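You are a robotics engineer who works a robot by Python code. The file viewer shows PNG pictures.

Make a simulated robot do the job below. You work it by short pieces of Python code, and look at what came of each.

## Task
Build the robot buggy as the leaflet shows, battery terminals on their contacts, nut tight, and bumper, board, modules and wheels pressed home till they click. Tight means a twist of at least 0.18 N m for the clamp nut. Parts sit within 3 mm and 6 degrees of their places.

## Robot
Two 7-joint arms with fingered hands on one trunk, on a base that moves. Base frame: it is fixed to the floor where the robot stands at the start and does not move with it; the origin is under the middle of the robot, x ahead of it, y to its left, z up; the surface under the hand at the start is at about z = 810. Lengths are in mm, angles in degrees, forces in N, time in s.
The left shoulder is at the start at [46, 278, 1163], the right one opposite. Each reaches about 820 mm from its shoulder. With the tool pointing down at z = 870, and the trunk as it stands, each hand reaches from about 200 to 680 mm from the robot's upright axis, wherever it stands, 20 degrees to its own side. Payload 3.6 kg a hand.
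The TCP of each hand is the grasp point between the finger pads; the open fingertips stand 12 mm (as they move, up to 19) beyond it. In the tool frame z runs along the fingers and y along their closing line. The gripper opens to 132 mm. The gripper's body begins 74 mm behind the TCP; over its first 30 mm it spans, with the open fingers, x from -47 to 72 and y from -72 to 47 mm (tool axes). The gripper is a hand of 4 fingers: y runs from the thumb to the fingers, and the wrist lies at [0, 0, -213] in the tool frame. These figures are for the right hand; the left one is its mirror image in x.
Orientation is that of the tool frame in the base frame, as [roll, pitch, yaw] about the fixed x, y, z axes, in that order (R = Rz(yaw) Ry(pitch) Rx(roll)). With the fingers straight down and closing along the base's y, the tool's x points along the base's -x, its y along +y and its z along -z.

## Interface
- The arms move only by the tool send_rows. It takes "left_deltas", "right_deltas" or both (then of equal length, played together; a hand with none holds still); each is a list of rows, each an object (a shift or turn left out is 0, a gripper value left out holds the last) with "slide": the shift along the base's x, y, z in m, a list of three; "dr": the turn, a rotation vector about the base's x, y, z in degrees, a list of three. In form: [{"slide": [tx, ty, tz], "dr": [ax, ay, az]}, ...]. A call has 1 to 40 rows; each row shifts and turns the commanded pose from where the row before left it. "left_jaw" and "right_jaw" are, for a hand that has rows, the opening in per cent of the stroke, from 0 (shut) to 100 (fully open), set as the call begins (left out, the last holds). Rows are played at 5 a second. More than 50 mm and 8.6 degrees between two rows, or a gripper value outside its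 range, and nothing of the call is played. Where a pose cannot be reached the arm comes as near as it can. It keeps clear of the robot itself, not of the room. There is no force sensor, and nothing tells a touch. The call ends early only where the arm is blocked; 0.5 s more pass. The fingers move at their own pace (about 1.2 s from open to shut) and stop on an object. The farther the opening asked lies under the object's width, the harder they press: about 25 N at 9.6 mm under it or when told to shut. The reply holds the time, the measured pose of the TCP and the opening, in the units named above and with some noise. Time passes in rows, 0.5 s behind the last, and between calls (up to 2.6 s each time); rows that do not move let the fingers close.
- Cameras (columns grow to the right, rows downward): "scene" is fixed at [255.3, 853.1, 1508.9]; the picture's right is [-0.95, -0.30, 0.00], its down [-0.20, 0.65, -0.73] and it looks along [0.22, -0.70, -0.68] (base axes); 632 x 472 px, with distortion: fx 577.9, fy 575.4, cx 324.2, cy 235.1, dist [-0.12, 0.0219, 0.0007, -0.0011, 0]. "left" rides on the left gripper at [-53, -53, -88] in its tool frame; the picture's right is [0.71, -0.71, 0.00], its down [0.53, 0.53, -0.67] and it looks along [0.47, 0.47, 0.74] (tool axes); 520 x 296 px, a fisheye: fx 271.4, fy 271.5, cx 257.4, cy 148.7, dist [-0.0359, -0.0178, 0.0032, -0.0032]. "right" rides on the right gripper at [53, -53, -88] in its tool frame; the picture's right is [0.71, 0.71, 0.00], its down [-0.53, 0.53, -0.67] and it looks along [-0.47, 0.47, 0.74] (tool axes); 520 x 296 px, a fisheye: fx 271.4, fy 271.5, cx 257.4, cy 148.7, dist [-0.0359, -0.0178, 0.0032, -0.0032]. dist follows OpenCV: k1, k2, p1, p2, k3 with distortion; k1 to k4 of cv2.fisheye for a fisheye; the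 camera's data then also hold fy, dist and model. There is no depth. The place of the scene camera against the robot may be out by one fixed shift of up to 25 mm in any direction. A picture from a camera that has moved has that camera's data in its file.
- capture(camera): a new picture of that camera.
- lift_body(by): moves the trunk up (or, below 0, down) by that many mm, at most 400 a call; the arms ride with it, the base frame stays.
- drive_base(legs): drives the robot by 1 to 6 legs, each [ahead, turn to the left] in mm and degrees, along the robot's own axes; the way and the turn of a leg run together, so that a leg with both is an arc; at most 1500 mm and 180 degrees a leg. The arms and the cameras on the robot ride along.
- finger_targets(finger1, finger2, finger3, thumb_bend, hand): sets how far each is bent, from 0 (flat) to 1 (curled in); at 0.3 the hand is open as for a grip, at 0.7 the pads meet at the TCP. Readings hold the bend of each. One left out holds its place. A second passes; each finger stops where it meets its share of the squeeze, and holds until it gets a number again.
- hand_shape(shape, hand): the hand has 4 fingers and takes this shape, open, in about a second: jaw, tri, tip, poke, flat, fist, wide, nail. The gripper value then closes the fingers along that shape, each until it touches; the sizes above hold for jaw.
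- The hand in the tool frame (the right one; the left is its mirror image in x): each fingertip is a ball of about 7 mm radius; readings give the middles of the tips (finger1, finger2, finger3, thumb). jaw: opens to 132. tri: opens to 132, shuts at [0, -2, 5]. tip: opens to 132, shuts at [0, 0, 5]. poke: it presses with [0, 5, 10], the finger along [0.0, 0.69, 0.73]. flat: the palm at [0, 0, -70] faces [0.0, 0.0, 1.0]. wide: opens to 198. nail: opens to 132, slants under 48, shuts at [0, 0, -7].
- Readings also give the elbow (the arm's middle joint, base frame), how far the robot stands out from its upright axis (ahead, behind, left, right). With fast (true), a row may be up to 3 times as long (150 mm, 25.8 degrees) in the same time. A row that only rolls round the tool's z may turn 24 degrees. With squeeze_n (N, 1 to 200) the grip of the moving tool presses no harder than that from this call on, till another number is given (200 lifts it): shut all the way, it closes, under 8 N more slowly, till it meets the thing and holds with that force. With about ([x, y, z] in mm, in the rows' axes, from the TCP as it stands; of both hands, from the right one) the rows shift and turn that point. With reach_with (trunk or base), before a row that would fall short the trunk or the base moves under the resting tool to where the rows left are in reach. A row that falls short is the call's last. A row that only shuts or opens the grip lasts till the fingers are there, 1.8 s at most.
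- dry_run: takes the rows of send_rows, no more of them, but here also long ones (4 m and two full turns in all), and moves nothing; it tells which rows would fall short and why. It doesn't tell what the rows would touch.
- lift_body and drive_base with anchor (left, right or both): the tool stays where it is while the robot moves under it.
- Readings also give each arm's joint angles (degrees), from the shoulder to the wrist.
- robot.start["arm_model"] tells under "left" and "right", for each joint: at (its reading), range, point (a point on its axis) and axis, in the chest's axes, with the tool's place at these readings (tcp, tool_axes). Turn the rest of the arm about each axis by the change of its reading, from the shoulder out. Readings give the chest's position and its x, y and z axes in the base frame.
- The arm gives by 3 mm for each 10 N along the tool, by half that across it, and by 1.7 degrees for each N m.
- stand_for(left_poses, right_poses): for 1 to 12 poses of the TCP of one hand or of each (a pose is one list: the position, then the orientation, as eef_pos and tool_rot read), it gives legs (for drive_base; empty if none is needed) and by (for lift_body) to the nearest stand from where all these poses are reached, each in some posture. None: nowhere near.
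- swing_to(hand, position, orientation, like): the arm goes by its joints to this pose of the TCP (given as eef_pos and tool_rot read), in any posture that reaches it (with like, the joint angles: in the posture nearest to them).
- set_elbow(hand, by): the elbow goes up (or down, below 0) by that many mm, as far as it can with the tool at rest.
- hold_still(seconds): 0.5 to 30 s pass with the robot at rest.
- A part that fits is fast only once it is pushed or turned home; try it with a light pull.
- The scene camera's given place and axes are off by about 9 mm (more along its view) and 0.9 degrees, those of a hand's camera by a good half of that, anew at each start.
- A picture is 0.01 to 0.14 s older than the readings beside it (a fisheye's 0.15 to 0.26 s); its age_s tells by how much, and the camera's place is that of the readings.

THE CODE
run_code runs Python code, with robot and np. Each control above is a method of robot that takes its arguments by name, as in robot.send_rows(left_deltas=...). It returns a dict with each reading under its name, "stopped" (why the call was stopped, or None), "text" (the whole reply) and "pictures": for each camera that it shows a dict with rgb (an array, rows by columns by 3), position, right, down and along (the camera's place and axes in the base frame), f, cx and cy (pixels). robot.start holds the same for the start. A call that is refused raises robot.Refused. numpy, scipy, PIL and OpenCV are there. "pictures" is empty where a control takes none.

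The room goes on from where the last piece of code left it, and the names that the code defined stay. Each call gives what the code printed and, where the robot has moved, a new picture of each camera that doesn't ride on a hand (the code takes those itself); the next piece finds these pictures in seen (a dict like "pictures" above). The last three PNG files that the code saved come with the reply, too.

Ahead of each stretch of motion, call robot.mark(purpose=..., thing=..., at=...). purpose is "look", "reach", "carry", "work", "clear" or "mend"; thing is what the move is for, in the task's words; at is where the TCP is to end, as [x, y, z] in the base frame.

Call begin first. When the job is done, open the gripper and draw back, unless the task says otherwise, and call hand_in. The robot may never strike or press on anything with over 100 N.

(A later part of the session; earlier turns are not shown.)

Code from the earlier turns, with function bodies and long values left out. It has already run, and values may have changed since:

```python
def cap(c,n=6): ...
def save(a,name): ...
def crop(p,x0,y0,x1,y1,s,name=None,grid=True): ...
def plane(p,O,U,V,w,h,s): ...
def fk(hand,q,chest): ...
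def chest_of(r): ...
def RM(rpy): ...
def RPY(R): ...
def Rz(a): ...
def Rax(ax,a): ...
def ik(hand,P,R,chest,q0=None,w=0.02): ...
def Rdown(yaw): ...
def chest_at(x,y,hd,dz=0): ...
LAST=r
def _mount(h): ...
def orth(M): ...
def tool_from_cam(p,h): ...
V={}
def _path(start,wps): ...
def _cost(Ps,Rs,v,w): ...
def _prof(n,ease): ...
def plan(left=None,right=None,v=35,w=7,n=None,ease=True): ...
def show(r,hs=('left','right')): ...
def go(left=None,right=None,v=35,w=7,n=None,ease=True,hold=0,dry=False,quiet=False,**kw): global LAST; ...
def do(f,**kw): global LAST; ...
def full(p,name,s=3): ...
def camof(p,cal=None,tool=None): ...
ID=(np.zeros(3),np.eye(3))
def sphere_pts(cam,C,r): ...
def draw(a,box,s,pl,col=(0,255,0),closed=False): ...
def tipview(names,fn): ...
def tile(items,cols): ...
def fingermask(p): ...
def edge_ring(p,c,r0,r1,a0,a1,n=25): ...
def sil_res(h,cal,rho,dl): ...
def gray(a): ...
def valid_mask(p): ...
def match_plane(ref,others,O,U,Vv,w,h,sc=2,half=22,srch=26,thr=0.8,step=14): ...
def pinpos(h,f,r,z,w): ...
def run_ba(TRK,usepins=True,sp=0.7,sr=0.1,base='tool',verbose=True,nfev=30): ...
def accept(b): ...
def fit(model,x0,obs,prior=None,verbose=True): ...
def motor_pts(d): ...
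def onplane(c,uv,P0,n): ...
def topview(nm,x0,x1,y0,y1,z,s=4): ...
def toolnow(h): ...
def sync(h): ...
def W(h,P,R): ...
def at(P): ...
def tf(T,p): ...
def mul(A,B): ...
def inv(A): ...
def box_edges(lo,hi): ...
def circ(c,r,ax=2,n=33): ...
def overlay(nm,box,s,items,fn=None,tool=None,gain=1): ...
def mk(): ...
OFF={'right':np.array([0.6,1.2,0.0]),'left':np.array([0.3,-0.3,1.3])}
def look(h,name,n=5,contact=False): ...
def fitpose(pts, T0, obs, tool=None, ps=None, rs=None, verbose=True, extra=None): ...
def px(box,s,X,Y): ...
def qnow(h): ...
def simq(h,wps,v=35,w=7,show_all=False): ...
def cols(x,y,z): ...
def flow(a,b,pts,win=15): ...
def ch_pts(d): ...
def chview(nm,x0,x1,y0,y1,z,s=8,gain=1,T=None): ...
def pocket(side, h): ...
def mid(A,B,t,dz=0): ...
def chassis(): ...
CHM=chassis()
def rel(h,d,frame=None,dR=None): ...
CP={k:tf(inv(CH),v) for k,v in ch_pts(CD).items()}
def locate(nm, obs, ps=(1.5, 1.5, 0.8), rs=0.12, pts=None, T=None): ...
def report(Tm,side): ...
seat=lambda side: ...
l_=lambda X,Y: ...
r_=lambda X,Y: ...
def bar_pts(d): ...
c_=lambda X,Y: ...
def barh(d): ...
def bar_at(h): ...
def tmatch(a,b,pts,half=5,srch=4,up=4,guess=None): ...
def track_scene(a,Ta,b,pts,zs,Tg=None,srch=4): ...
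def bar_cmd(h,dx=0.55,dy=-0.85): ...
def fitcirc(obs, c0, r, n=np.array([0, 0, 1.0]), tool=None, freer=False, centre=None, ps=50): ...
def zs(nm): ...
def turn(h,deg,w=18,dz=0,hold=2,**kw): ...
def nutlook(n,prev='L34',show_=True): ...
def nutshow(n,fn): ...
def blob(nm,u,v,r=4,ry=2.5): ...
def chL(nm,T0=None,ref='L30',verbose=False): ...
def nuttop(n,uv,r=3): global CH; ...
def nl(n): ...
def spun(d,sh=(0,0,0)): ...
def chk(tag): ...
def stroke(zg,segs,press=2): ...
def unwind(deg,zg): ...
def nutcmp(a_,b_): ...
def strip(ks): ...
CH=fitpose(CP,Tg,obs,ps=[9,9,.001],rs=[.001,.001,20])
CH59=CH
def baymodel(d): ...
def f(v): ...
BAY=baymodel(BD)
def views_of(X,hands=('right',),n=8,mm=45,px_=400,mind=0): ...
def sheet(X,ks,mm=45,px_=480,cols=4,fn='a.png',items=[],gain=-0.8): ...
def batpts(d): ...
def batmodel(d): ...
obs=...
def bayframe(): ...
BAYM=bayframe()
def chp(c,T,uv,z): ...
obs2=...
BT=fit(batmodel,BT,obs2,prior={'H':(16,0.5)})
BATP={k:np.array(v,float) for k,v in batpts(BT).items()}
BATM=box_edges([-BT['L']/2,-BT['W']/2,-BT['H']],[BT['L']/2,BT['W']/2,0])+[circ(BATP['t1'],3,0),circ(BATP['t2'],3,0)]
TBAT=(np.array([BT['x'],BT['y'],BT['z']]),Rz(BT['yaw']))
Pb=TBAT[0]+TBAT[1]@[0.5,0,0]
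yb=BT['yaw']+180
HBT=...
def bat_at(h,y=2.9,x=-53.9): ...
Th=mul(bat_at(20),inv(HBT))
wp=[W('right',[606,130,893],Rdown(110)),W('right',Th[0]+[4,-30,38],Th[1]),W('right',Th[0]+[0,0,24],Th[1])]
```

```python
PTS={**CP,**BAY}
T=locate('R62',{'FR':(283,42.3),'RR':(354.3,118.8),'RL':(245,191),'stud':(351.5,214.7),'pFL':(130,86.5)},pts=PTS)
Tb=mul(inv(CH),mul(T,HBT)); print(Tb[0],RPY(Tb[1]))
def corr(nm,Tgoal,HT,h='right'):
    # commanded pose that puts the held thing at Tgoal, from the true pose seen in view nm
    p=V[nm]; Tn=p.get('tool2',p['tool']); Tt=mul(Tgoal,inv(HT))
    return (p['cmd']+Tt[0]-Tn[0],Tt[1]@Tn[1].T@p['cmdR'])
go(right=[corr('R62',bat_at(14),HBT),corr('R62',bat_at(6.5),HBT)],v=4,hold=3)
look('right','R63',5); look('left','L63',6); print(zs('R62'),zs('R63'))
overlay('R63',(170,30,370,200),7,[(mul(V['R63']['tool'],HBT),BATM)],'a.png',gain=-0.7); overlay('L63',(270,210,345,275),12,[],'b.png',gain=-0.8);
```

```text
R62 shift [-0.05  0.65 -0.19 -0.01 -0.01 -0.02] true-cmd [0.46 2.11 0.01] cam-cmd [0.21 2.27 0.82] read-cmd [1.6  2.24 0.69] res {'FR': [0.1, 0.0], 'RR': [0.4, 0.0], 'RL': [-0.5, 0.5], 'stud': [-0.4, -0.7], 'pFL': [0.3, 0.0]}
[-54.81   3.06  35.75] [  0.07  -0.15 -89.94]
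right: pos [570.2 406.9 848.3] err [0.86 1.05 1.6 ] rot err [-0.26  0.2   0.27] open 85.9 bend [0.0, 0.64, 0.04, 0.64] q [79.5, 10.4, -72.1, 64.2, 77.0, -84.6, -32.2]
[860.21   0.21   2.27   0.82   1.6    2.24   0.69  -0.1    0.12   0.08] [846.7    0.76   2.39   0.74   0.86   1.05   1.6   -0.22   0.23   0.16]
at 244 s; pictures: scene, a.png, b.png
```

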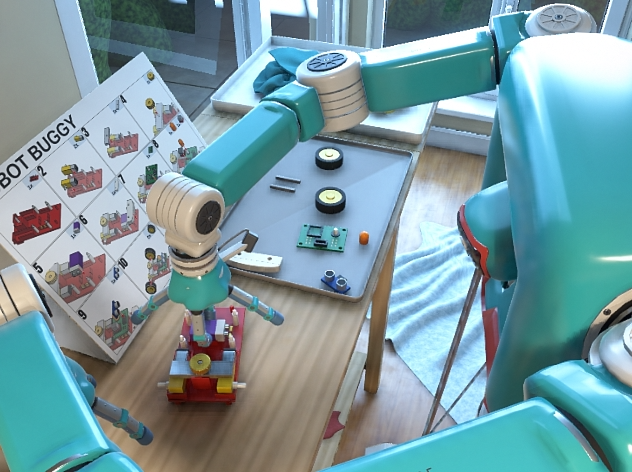

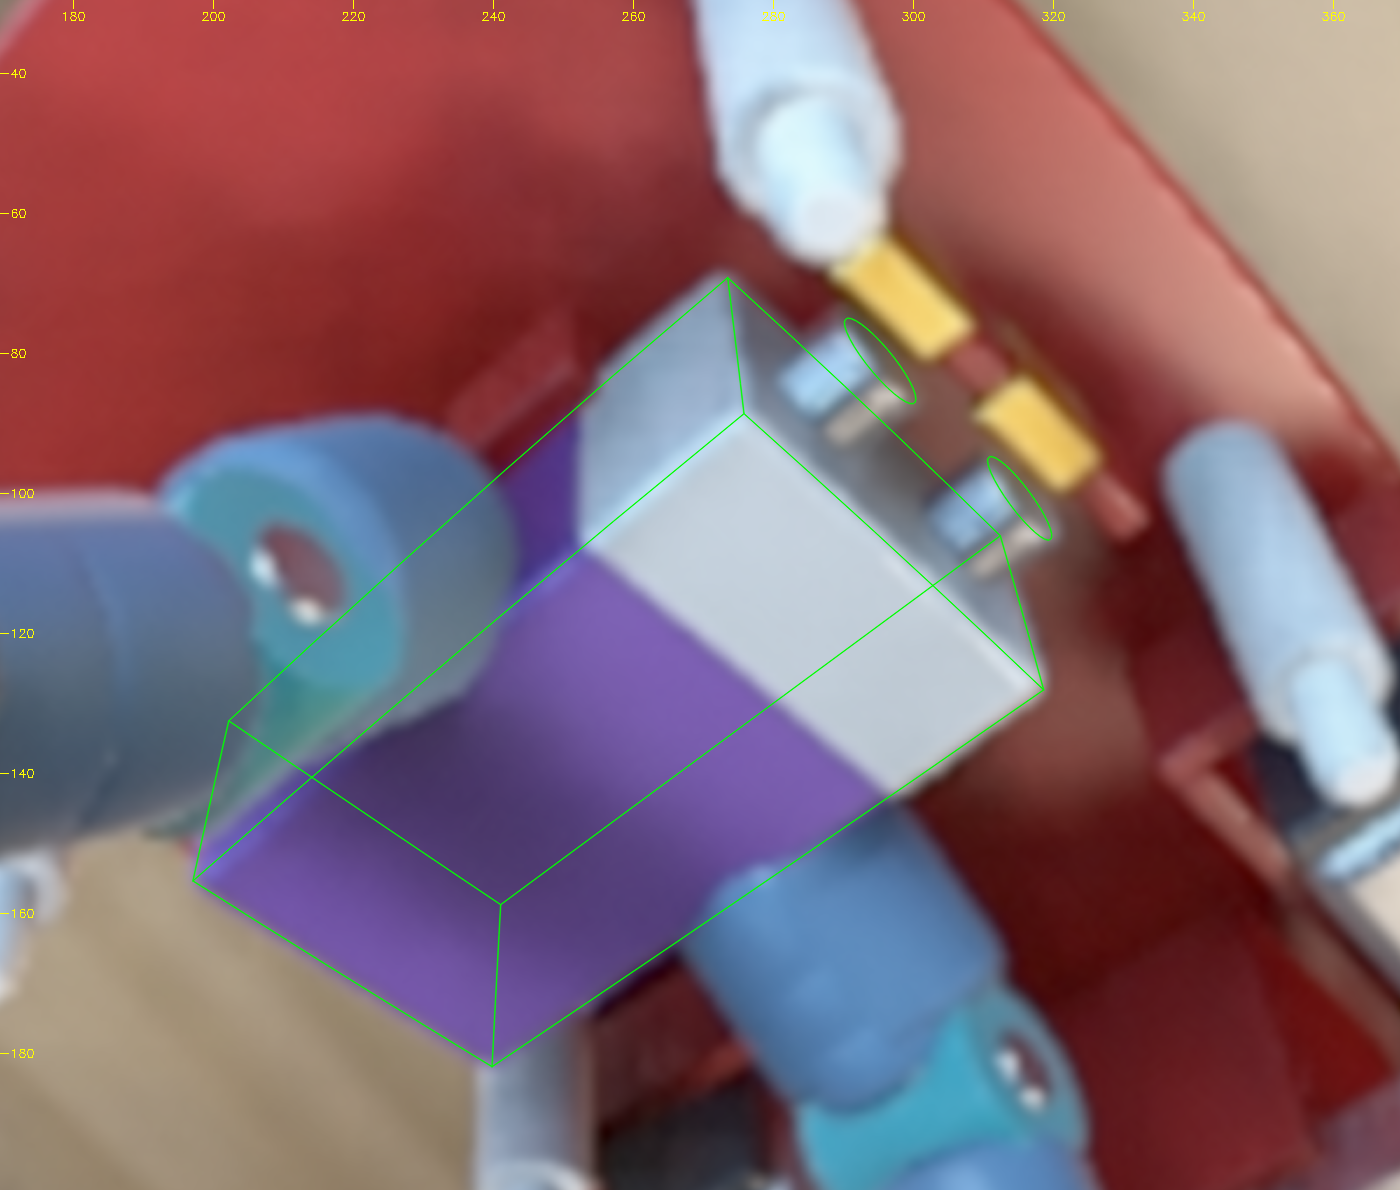

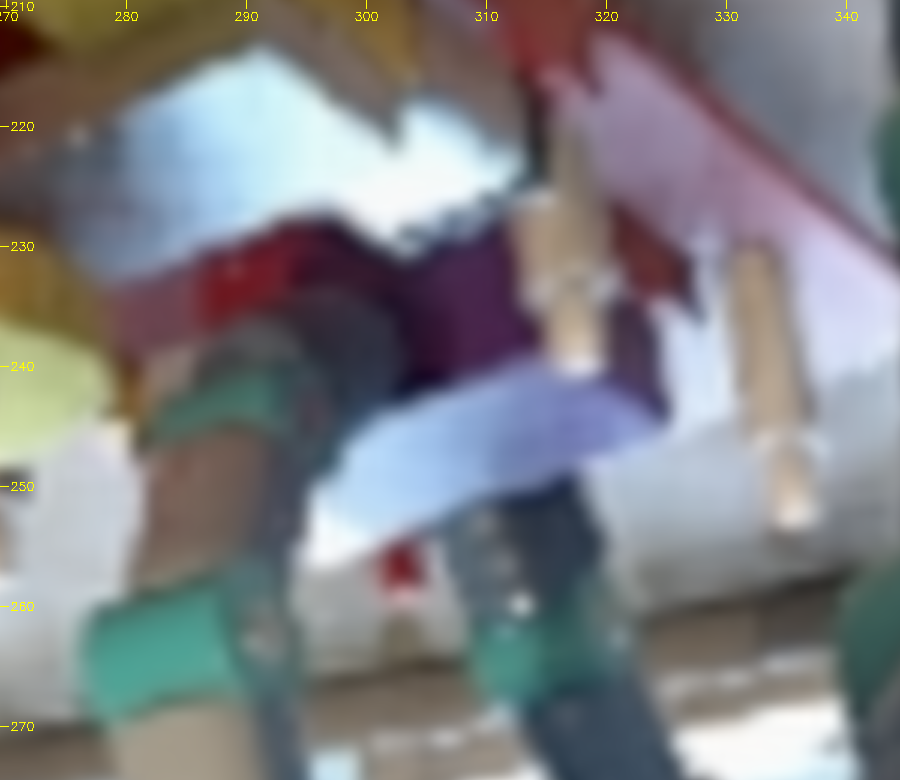

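```python
go(right=[rel('right',[0,0,-0.7])],n=1,quiet=True)
do(robot.finger_targets,finger2=0.59,thumb_bend=0.59,hand='right')
robot.mark(purpose='work',thing='battery',at=at(tf(CH,[-54,2,27])))
go(right=[rel('right',[0,0,14])],v=7,hold=3)
look('right','R64',5); look('left','L64',6); print(LAST['right_fingertips'])
overlay('R64',(170,20,370,200),7,[(bat_at(0),BATM),(CH,CHM)],'a.png',gain=-0.7); overlay('L64',(270,210,345,275),12,[(bat_at(0),BATM)],'b.png',gain=-0.8);
```

```text
right: pos [571.1 406.9 861.5] err [1.76 1.05 1.5 ] rot err [-0.26  0.2   0.27] open 87.9 bend [0.0, 0.59, 0.04, 0.59] q [80.4, 11.3, -71.2, 65.4, 77.6, -85.8, -31.8]
[[98.4, 0.4, -12.3], [0.5, 25.2, 5.5], [-97.9, -0.4, -11.3], [0.2, -25.2, 5.6]]
at 247 s; pictures: scene, a.png, b.png
```

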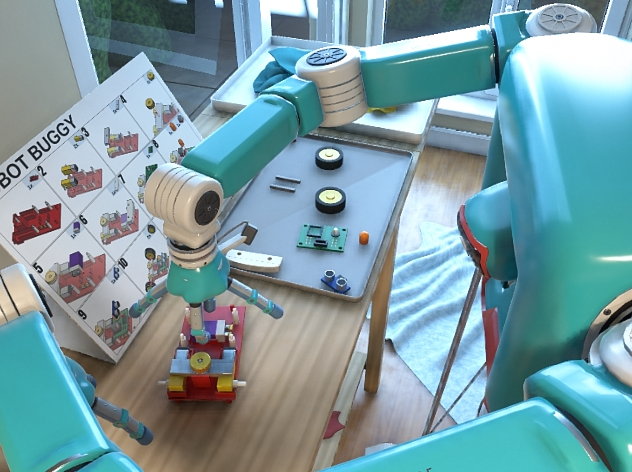

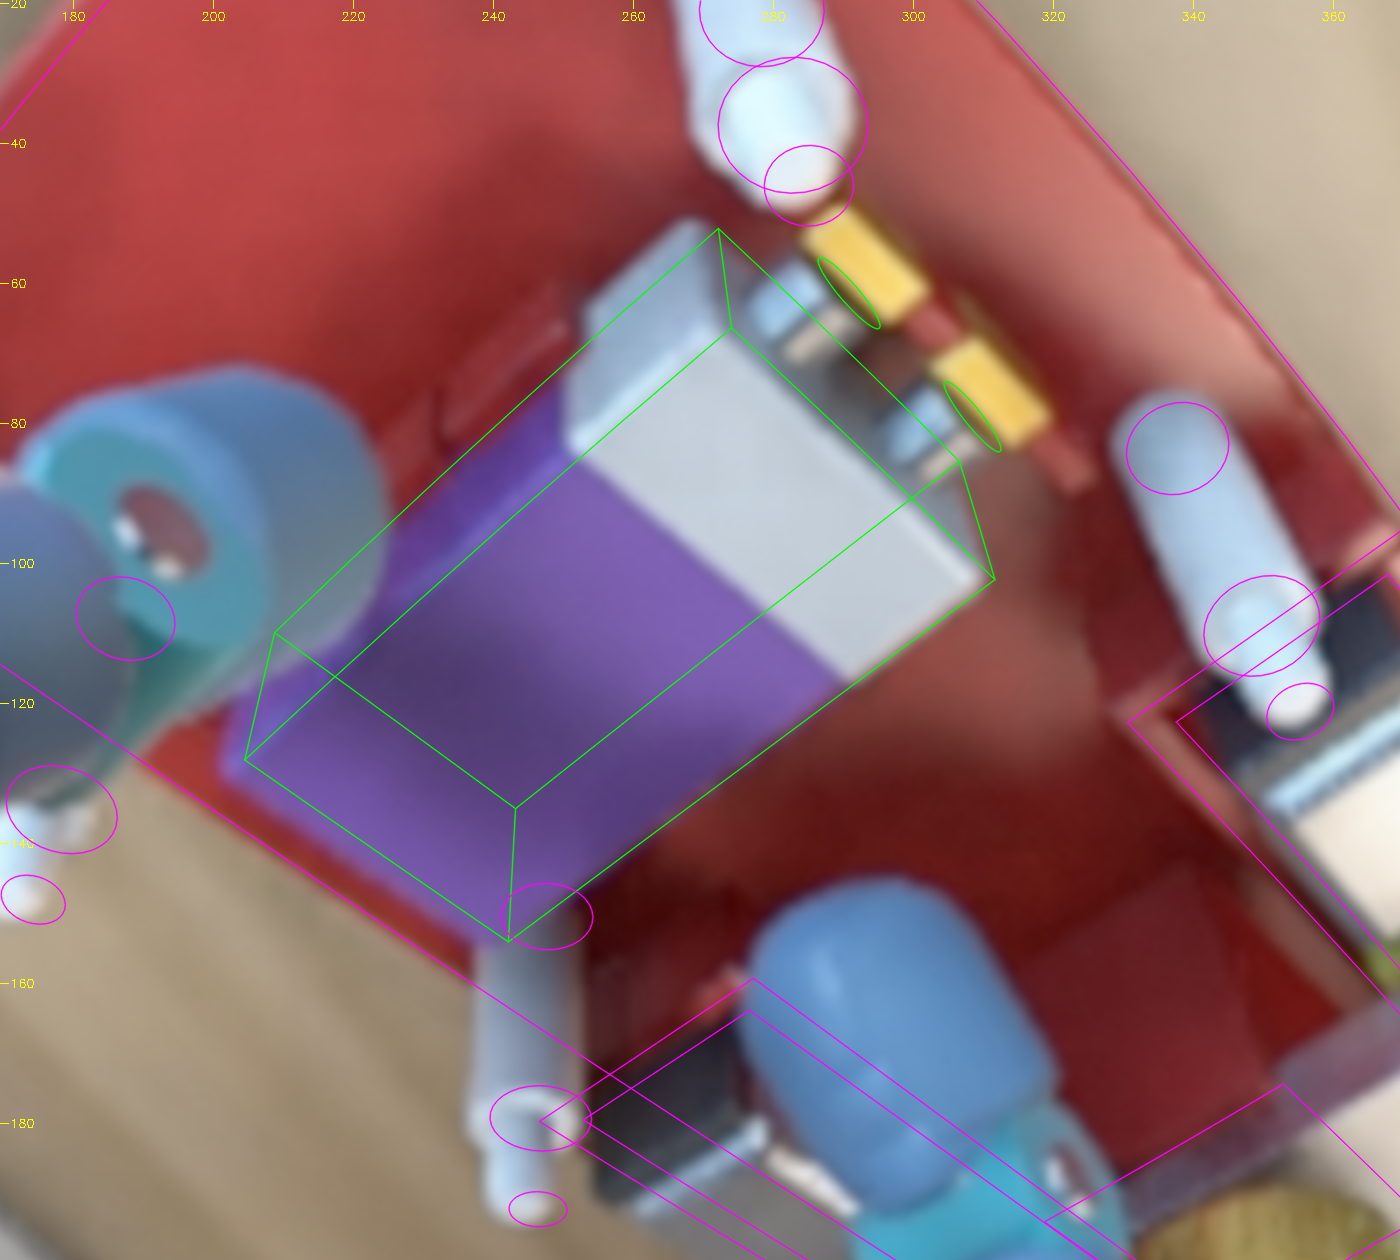

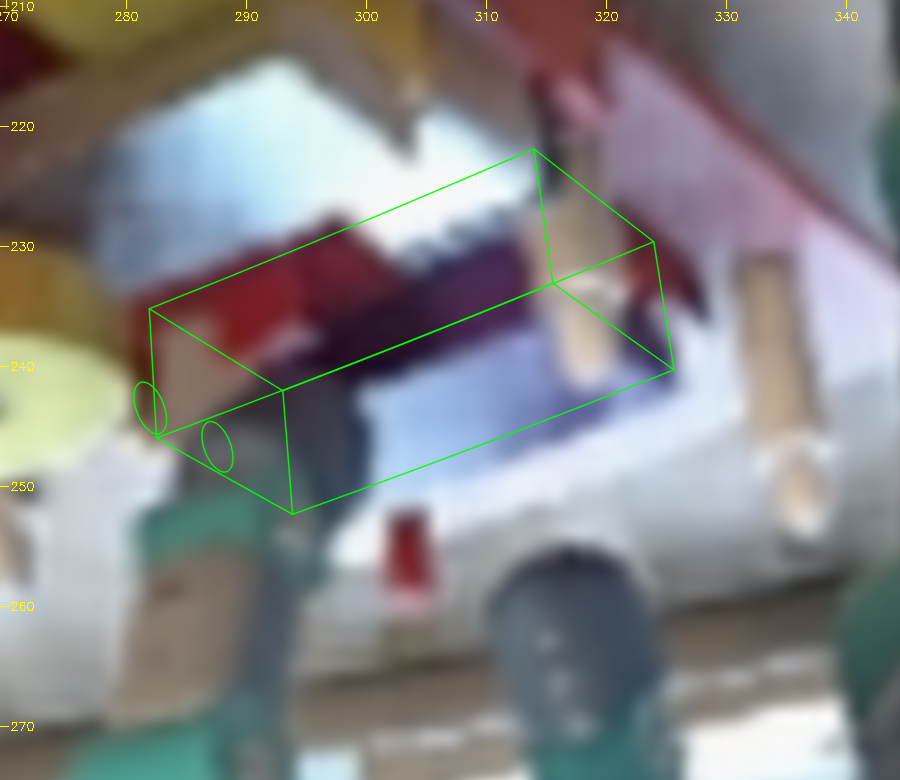

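```python
V['R64']['tool2']=(V['R64']['cmd']+[0.46,2.11,0.0],V['R64']['tool'][1])
look('scene','S64',6)
CH=fitpose(PTS,CH,[('R64','FR',(282.3,44.3)),('R64','RR',(353.8,119.8)),('R64','RL',(243.3,191.8)),('R64','FL',(172,148.5)),('R64','cf',(293,57),1.2),('R64','cr',(311,75.7),1.2)],ps=[9,9,.001],rs=[.001,.001,20]); print(CH[0],RPY(CH[1]))
Tb=fitpose(BATP,bat_at(0),[('R64','B',(270.3,66.5)),('R64','A',(310.5,101.7)),('R64','D',(240.7,155.7)),('R64','C',(200.8,130.5)),('R64','Bb',(269,50),1.5)],ps=[3,3,4],rs=[1.5,1.5,3]); Tb=mul(inv(CH),Tb); print(Tb[0],RPY(Tb[1]))
a=overlay('L63',(270,210,345,275),12,[(CH59,CHM)],gain=-0.8); b=overlay('L64',(270,210,345,275),12,[(CH,CHM),(bat_at(0),BATM)],gain=-0.8); save(tile([a,b],2),'b.png')
overlay('R64',(170,20,370,200),7,[(bat_at(0),BATM),(CH,CHM+BAYM)],'a.png',gain=-0.7);
```

```text
d [ 0.78 -0.53 -0.   -0.   -0.    0.17] +- [0.26 0.25 0.   0.   0.   0.28]
res [('FR', [-0.3, -0.4]), ('RR', [0.2, 0.2]), ('RL', [0.9, 0.5]), ('FL', [-0.9, -0.6]), ('cf', [0.2, 1.3]), ('cr', [0.4, 1.0])]
[585.52 358.12 825.08] [  0.    -0.   -70.61]
d [-0.36 -0.66  3.04 -1.08  0.06  1.05] +- [0.28 0.56 0.89 1.05 0.86 0.47]
res [('B', [0.0, -0.5]), ('A', [-0.1, 0.3]), ('D', [-0.1, 0.0]), ('C', [0.3, -0.0]), ('Bb', [-0.5, 0.9])]
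[-53.4    2.34  18.78] [  0.99  -0.42 -88.95]
at 247 s; pictures: b.png, a.png
```

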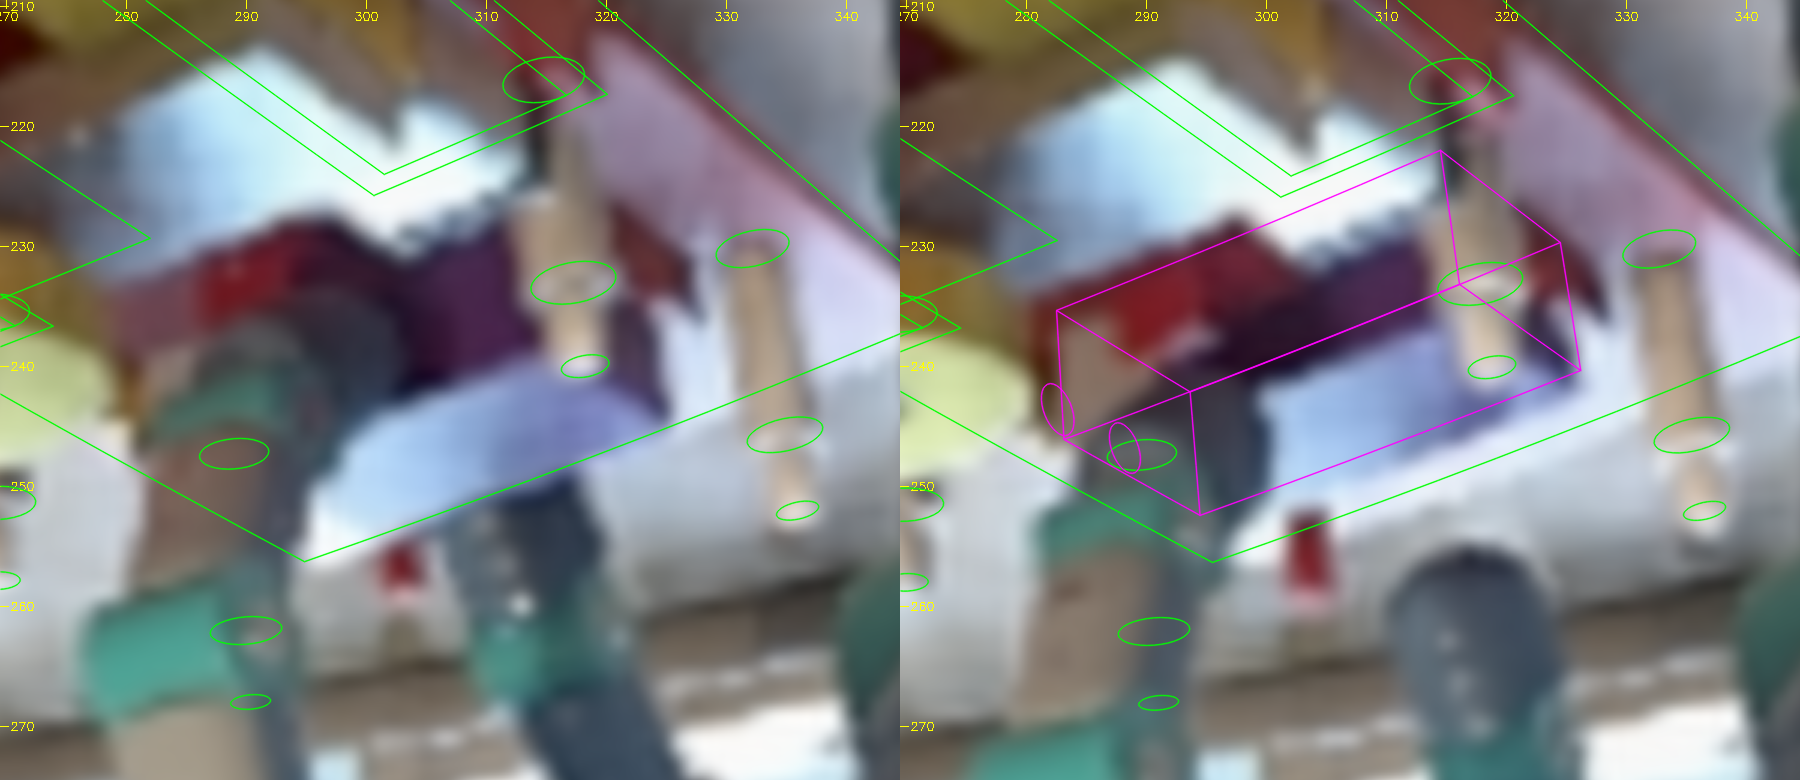

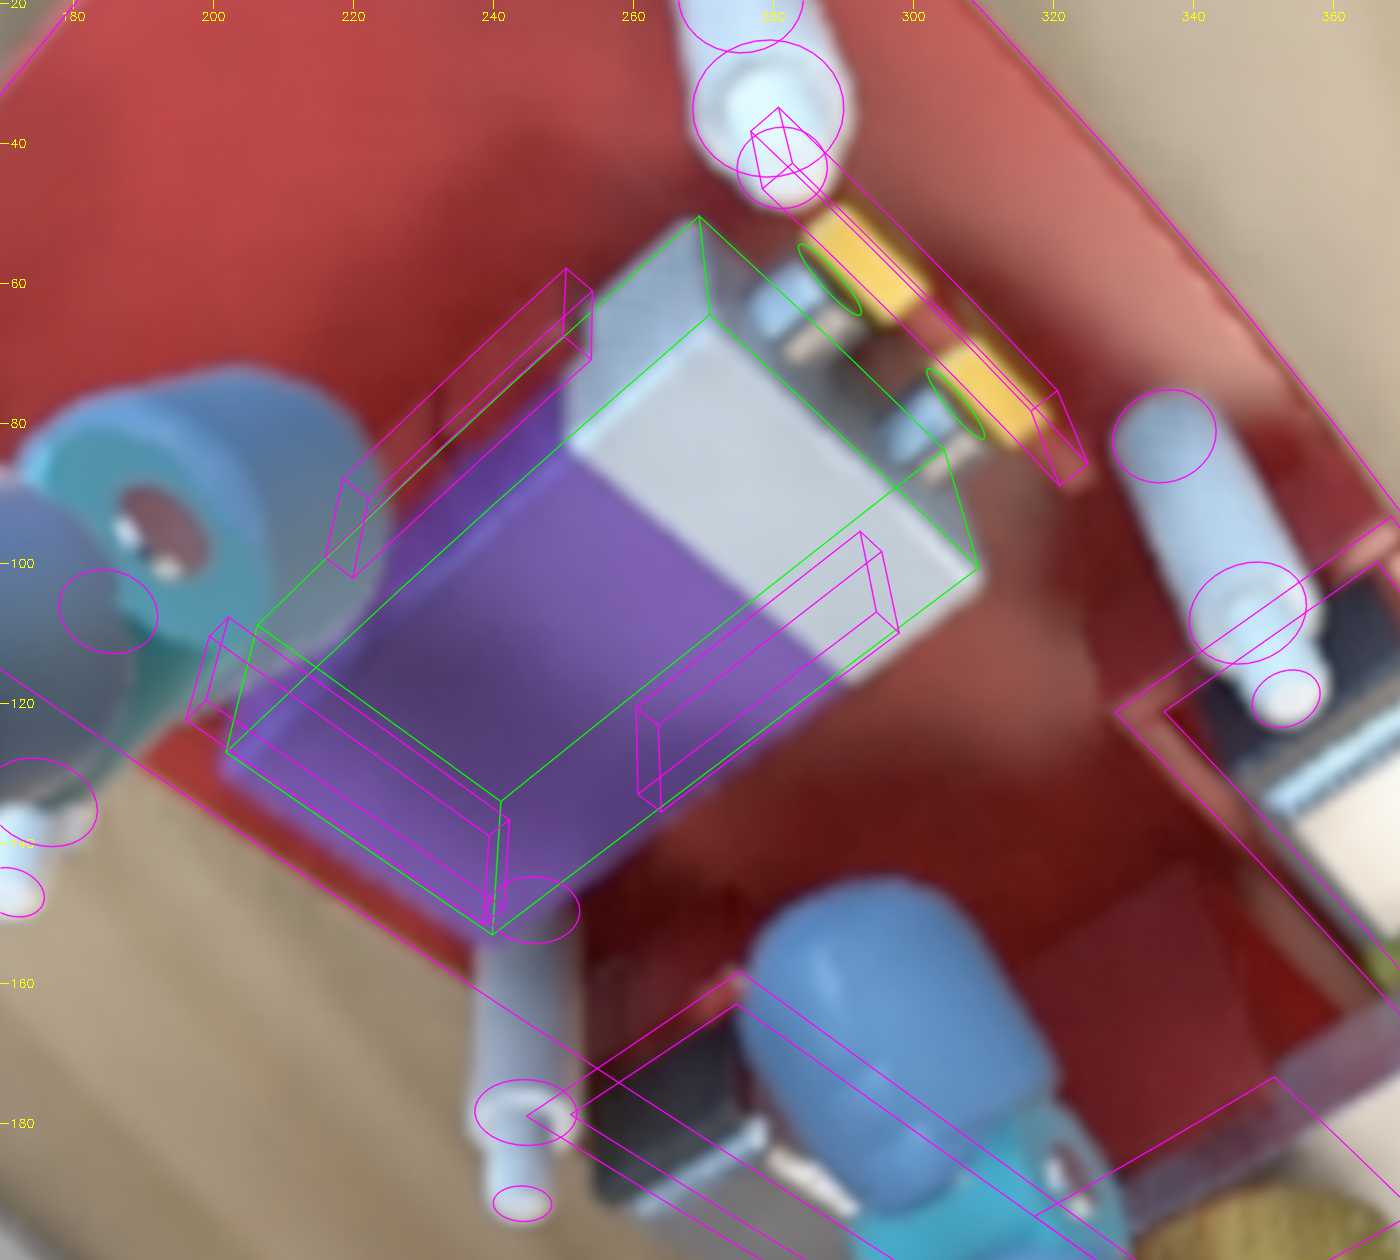

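```python
do(robot.finger_targets,finger2=0.7,thumb_bend=0.7,hand='right')
OFFc=np.array([0.46,2.11,0.0]); Rb=Rdown(RPY(CH[1])[2]+90)
def chw(x,y,z,R=None,off=None): return (tf(CH,[x,y,z])-(OFFc if off is None else off),Rb if R is None else R)
go(right=[chw(-53.9,2.5,31),chw(-53.9,2.5,25.5)],v=2.5,hold=1)
go(right=[chw(-53.9,1.0,25.5)],n=2,hold=2)
look('right','R65',4); look('left','L65',6); print(zs('R65'),LAST['right_fingertips'])
robot.mark(purpose='clear',thing='battery',at=at(tf(CH,[-54,1,75])))
go(right=[chw(-53.9,1.5,45),chw(-53.9,1.5,72)],v=14,hold=3)
look('right','R66',5); look('left','L66',6); look('scene','S66',5)
a=overlay('L65',(270,210,345,275),12,[],gain=-0.8); b=overlay('L66',(270,210,345,275),12,[(CH,CHM),(bat_at(0),BATM)],gain=-0.8); save(tile([a,b],2),'b.png')
a=overlay('R65',(230,30,350,130),8,[],gain=-0.7);b=overlay('R66',(230,10,350,110),8,[],gain=-0.7); save(tile([a,b],2),'a.png')
```

```text
right: pos [570.1 410.4 855.7] err [0.58 2.72 5.12] rot err [ 0.07 -0.19  0.41] open 85.3 bend [0.0, 0.7, 0.04, 0.7] q [80.6, 9.5, -71.7, 62.8, 77.3, -86.1, -33.1]
right: pos [570.5 408.1 855.1] err [2.39 0.91 4.52] rot err [ 0.23 -0.34  0.21] open 85.2 bend [0.0, 0.7, 0.04, 0.71] q [80.5, 9.7, -71.8, 63.2, 77.2, -86.0, -32.8]
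[850.58   1.99   1.98   4.29   2.39   0.91   4.52   0.02  -0.26   0.25] [[98.4, 0.4, -12.3], [-1.1, 6.8, 4.1], [-97.9, -0.4, -11.3], [-0.2, -5.5, 3.7]]
right: pos [568.9 408.5 896.8] err [ 0.32  1.15 -0.28] rot err [ 0.03 -0.09  0.31] open 85.7 bend [0.0, 0.7, 0.04, 0.7] q [84.2, 11.7, -70.2, 65.7, 80.6, -89.2, -31.6]
at 253 s; pictures: scene, b.png, a.png
```

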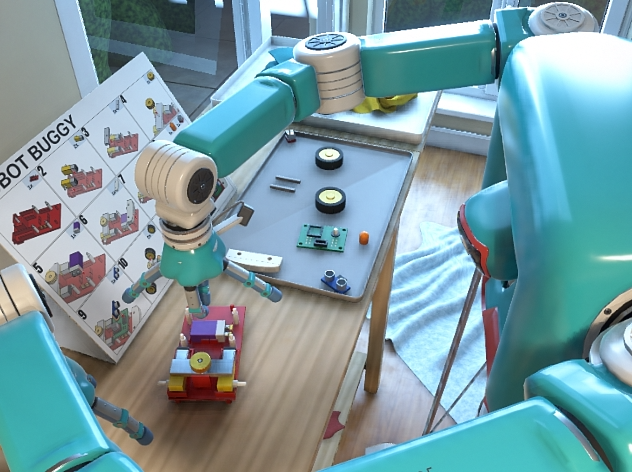

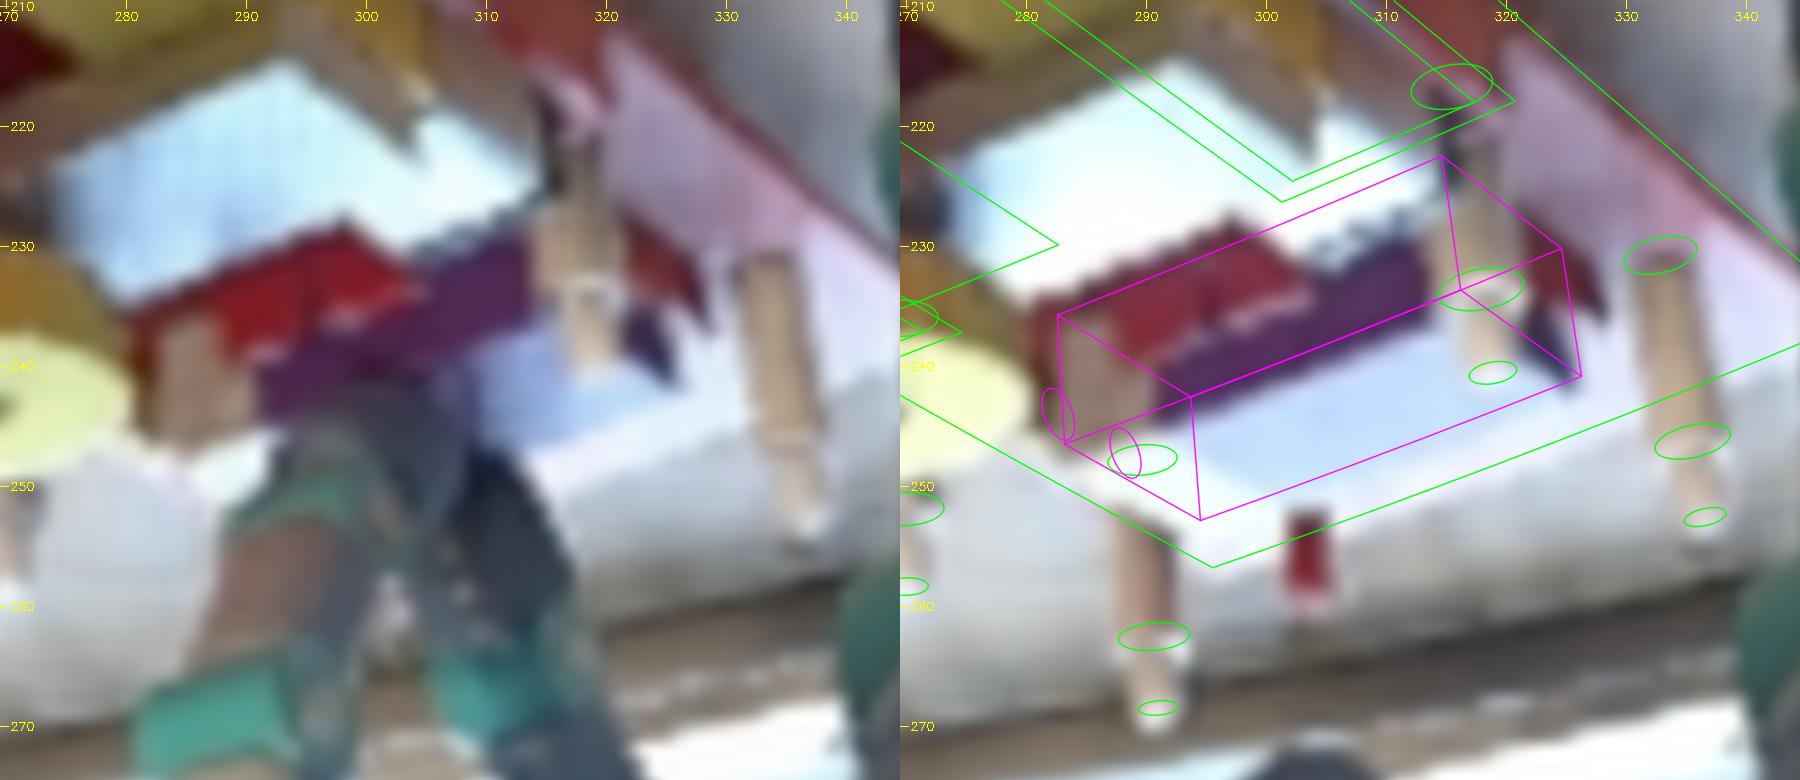

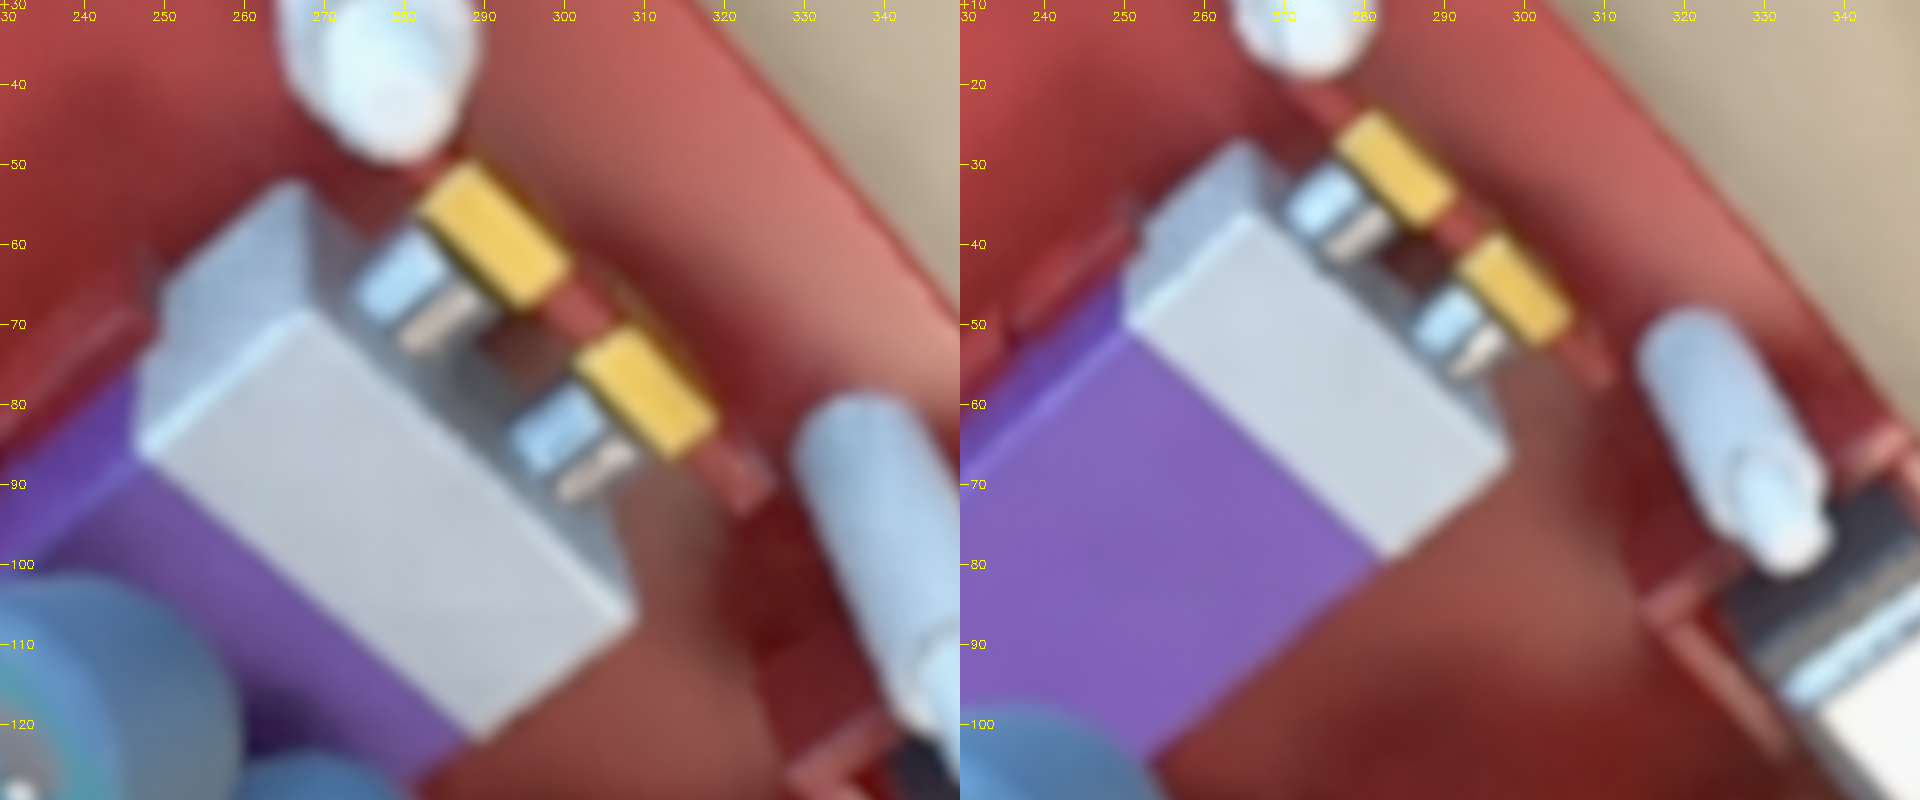

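```python
L=views_of([575,242,822]); print([(k,round(d)) for d,k,_ in L][:30])
sheet([575,242,822],[k for _,k,_ in L[:12]],mm=62)
overlay('R66',(0,0,520,296),3,[(CH,CHM+BAYM)],'b.png',gain=-0.7);
```

```text
[('R5', 164), ('R4', 164), ('R10', 197), ('R6', 198), ('R3b', 212), ('R3', 212), ('R61', 238), ('R60', 244), ('R2', 278), ('R31', 286), ('R38', 288), ('R58', 289), ('R59', 291), ('R30', 292), ('R36', 302), ('R57', 330), ('R49', 330), ('R53', 331), ('R56', 331), ('R45', 331), ('R47', 331), ('R37', 335), ('R39', 337), ('R14', 342), ('R13', 352), ('R12', 358), ('R11', 378), ('R28', 392), ('R22', 394), ('R19', 414)]
at 253 s; pictures: a.png, b.png
```

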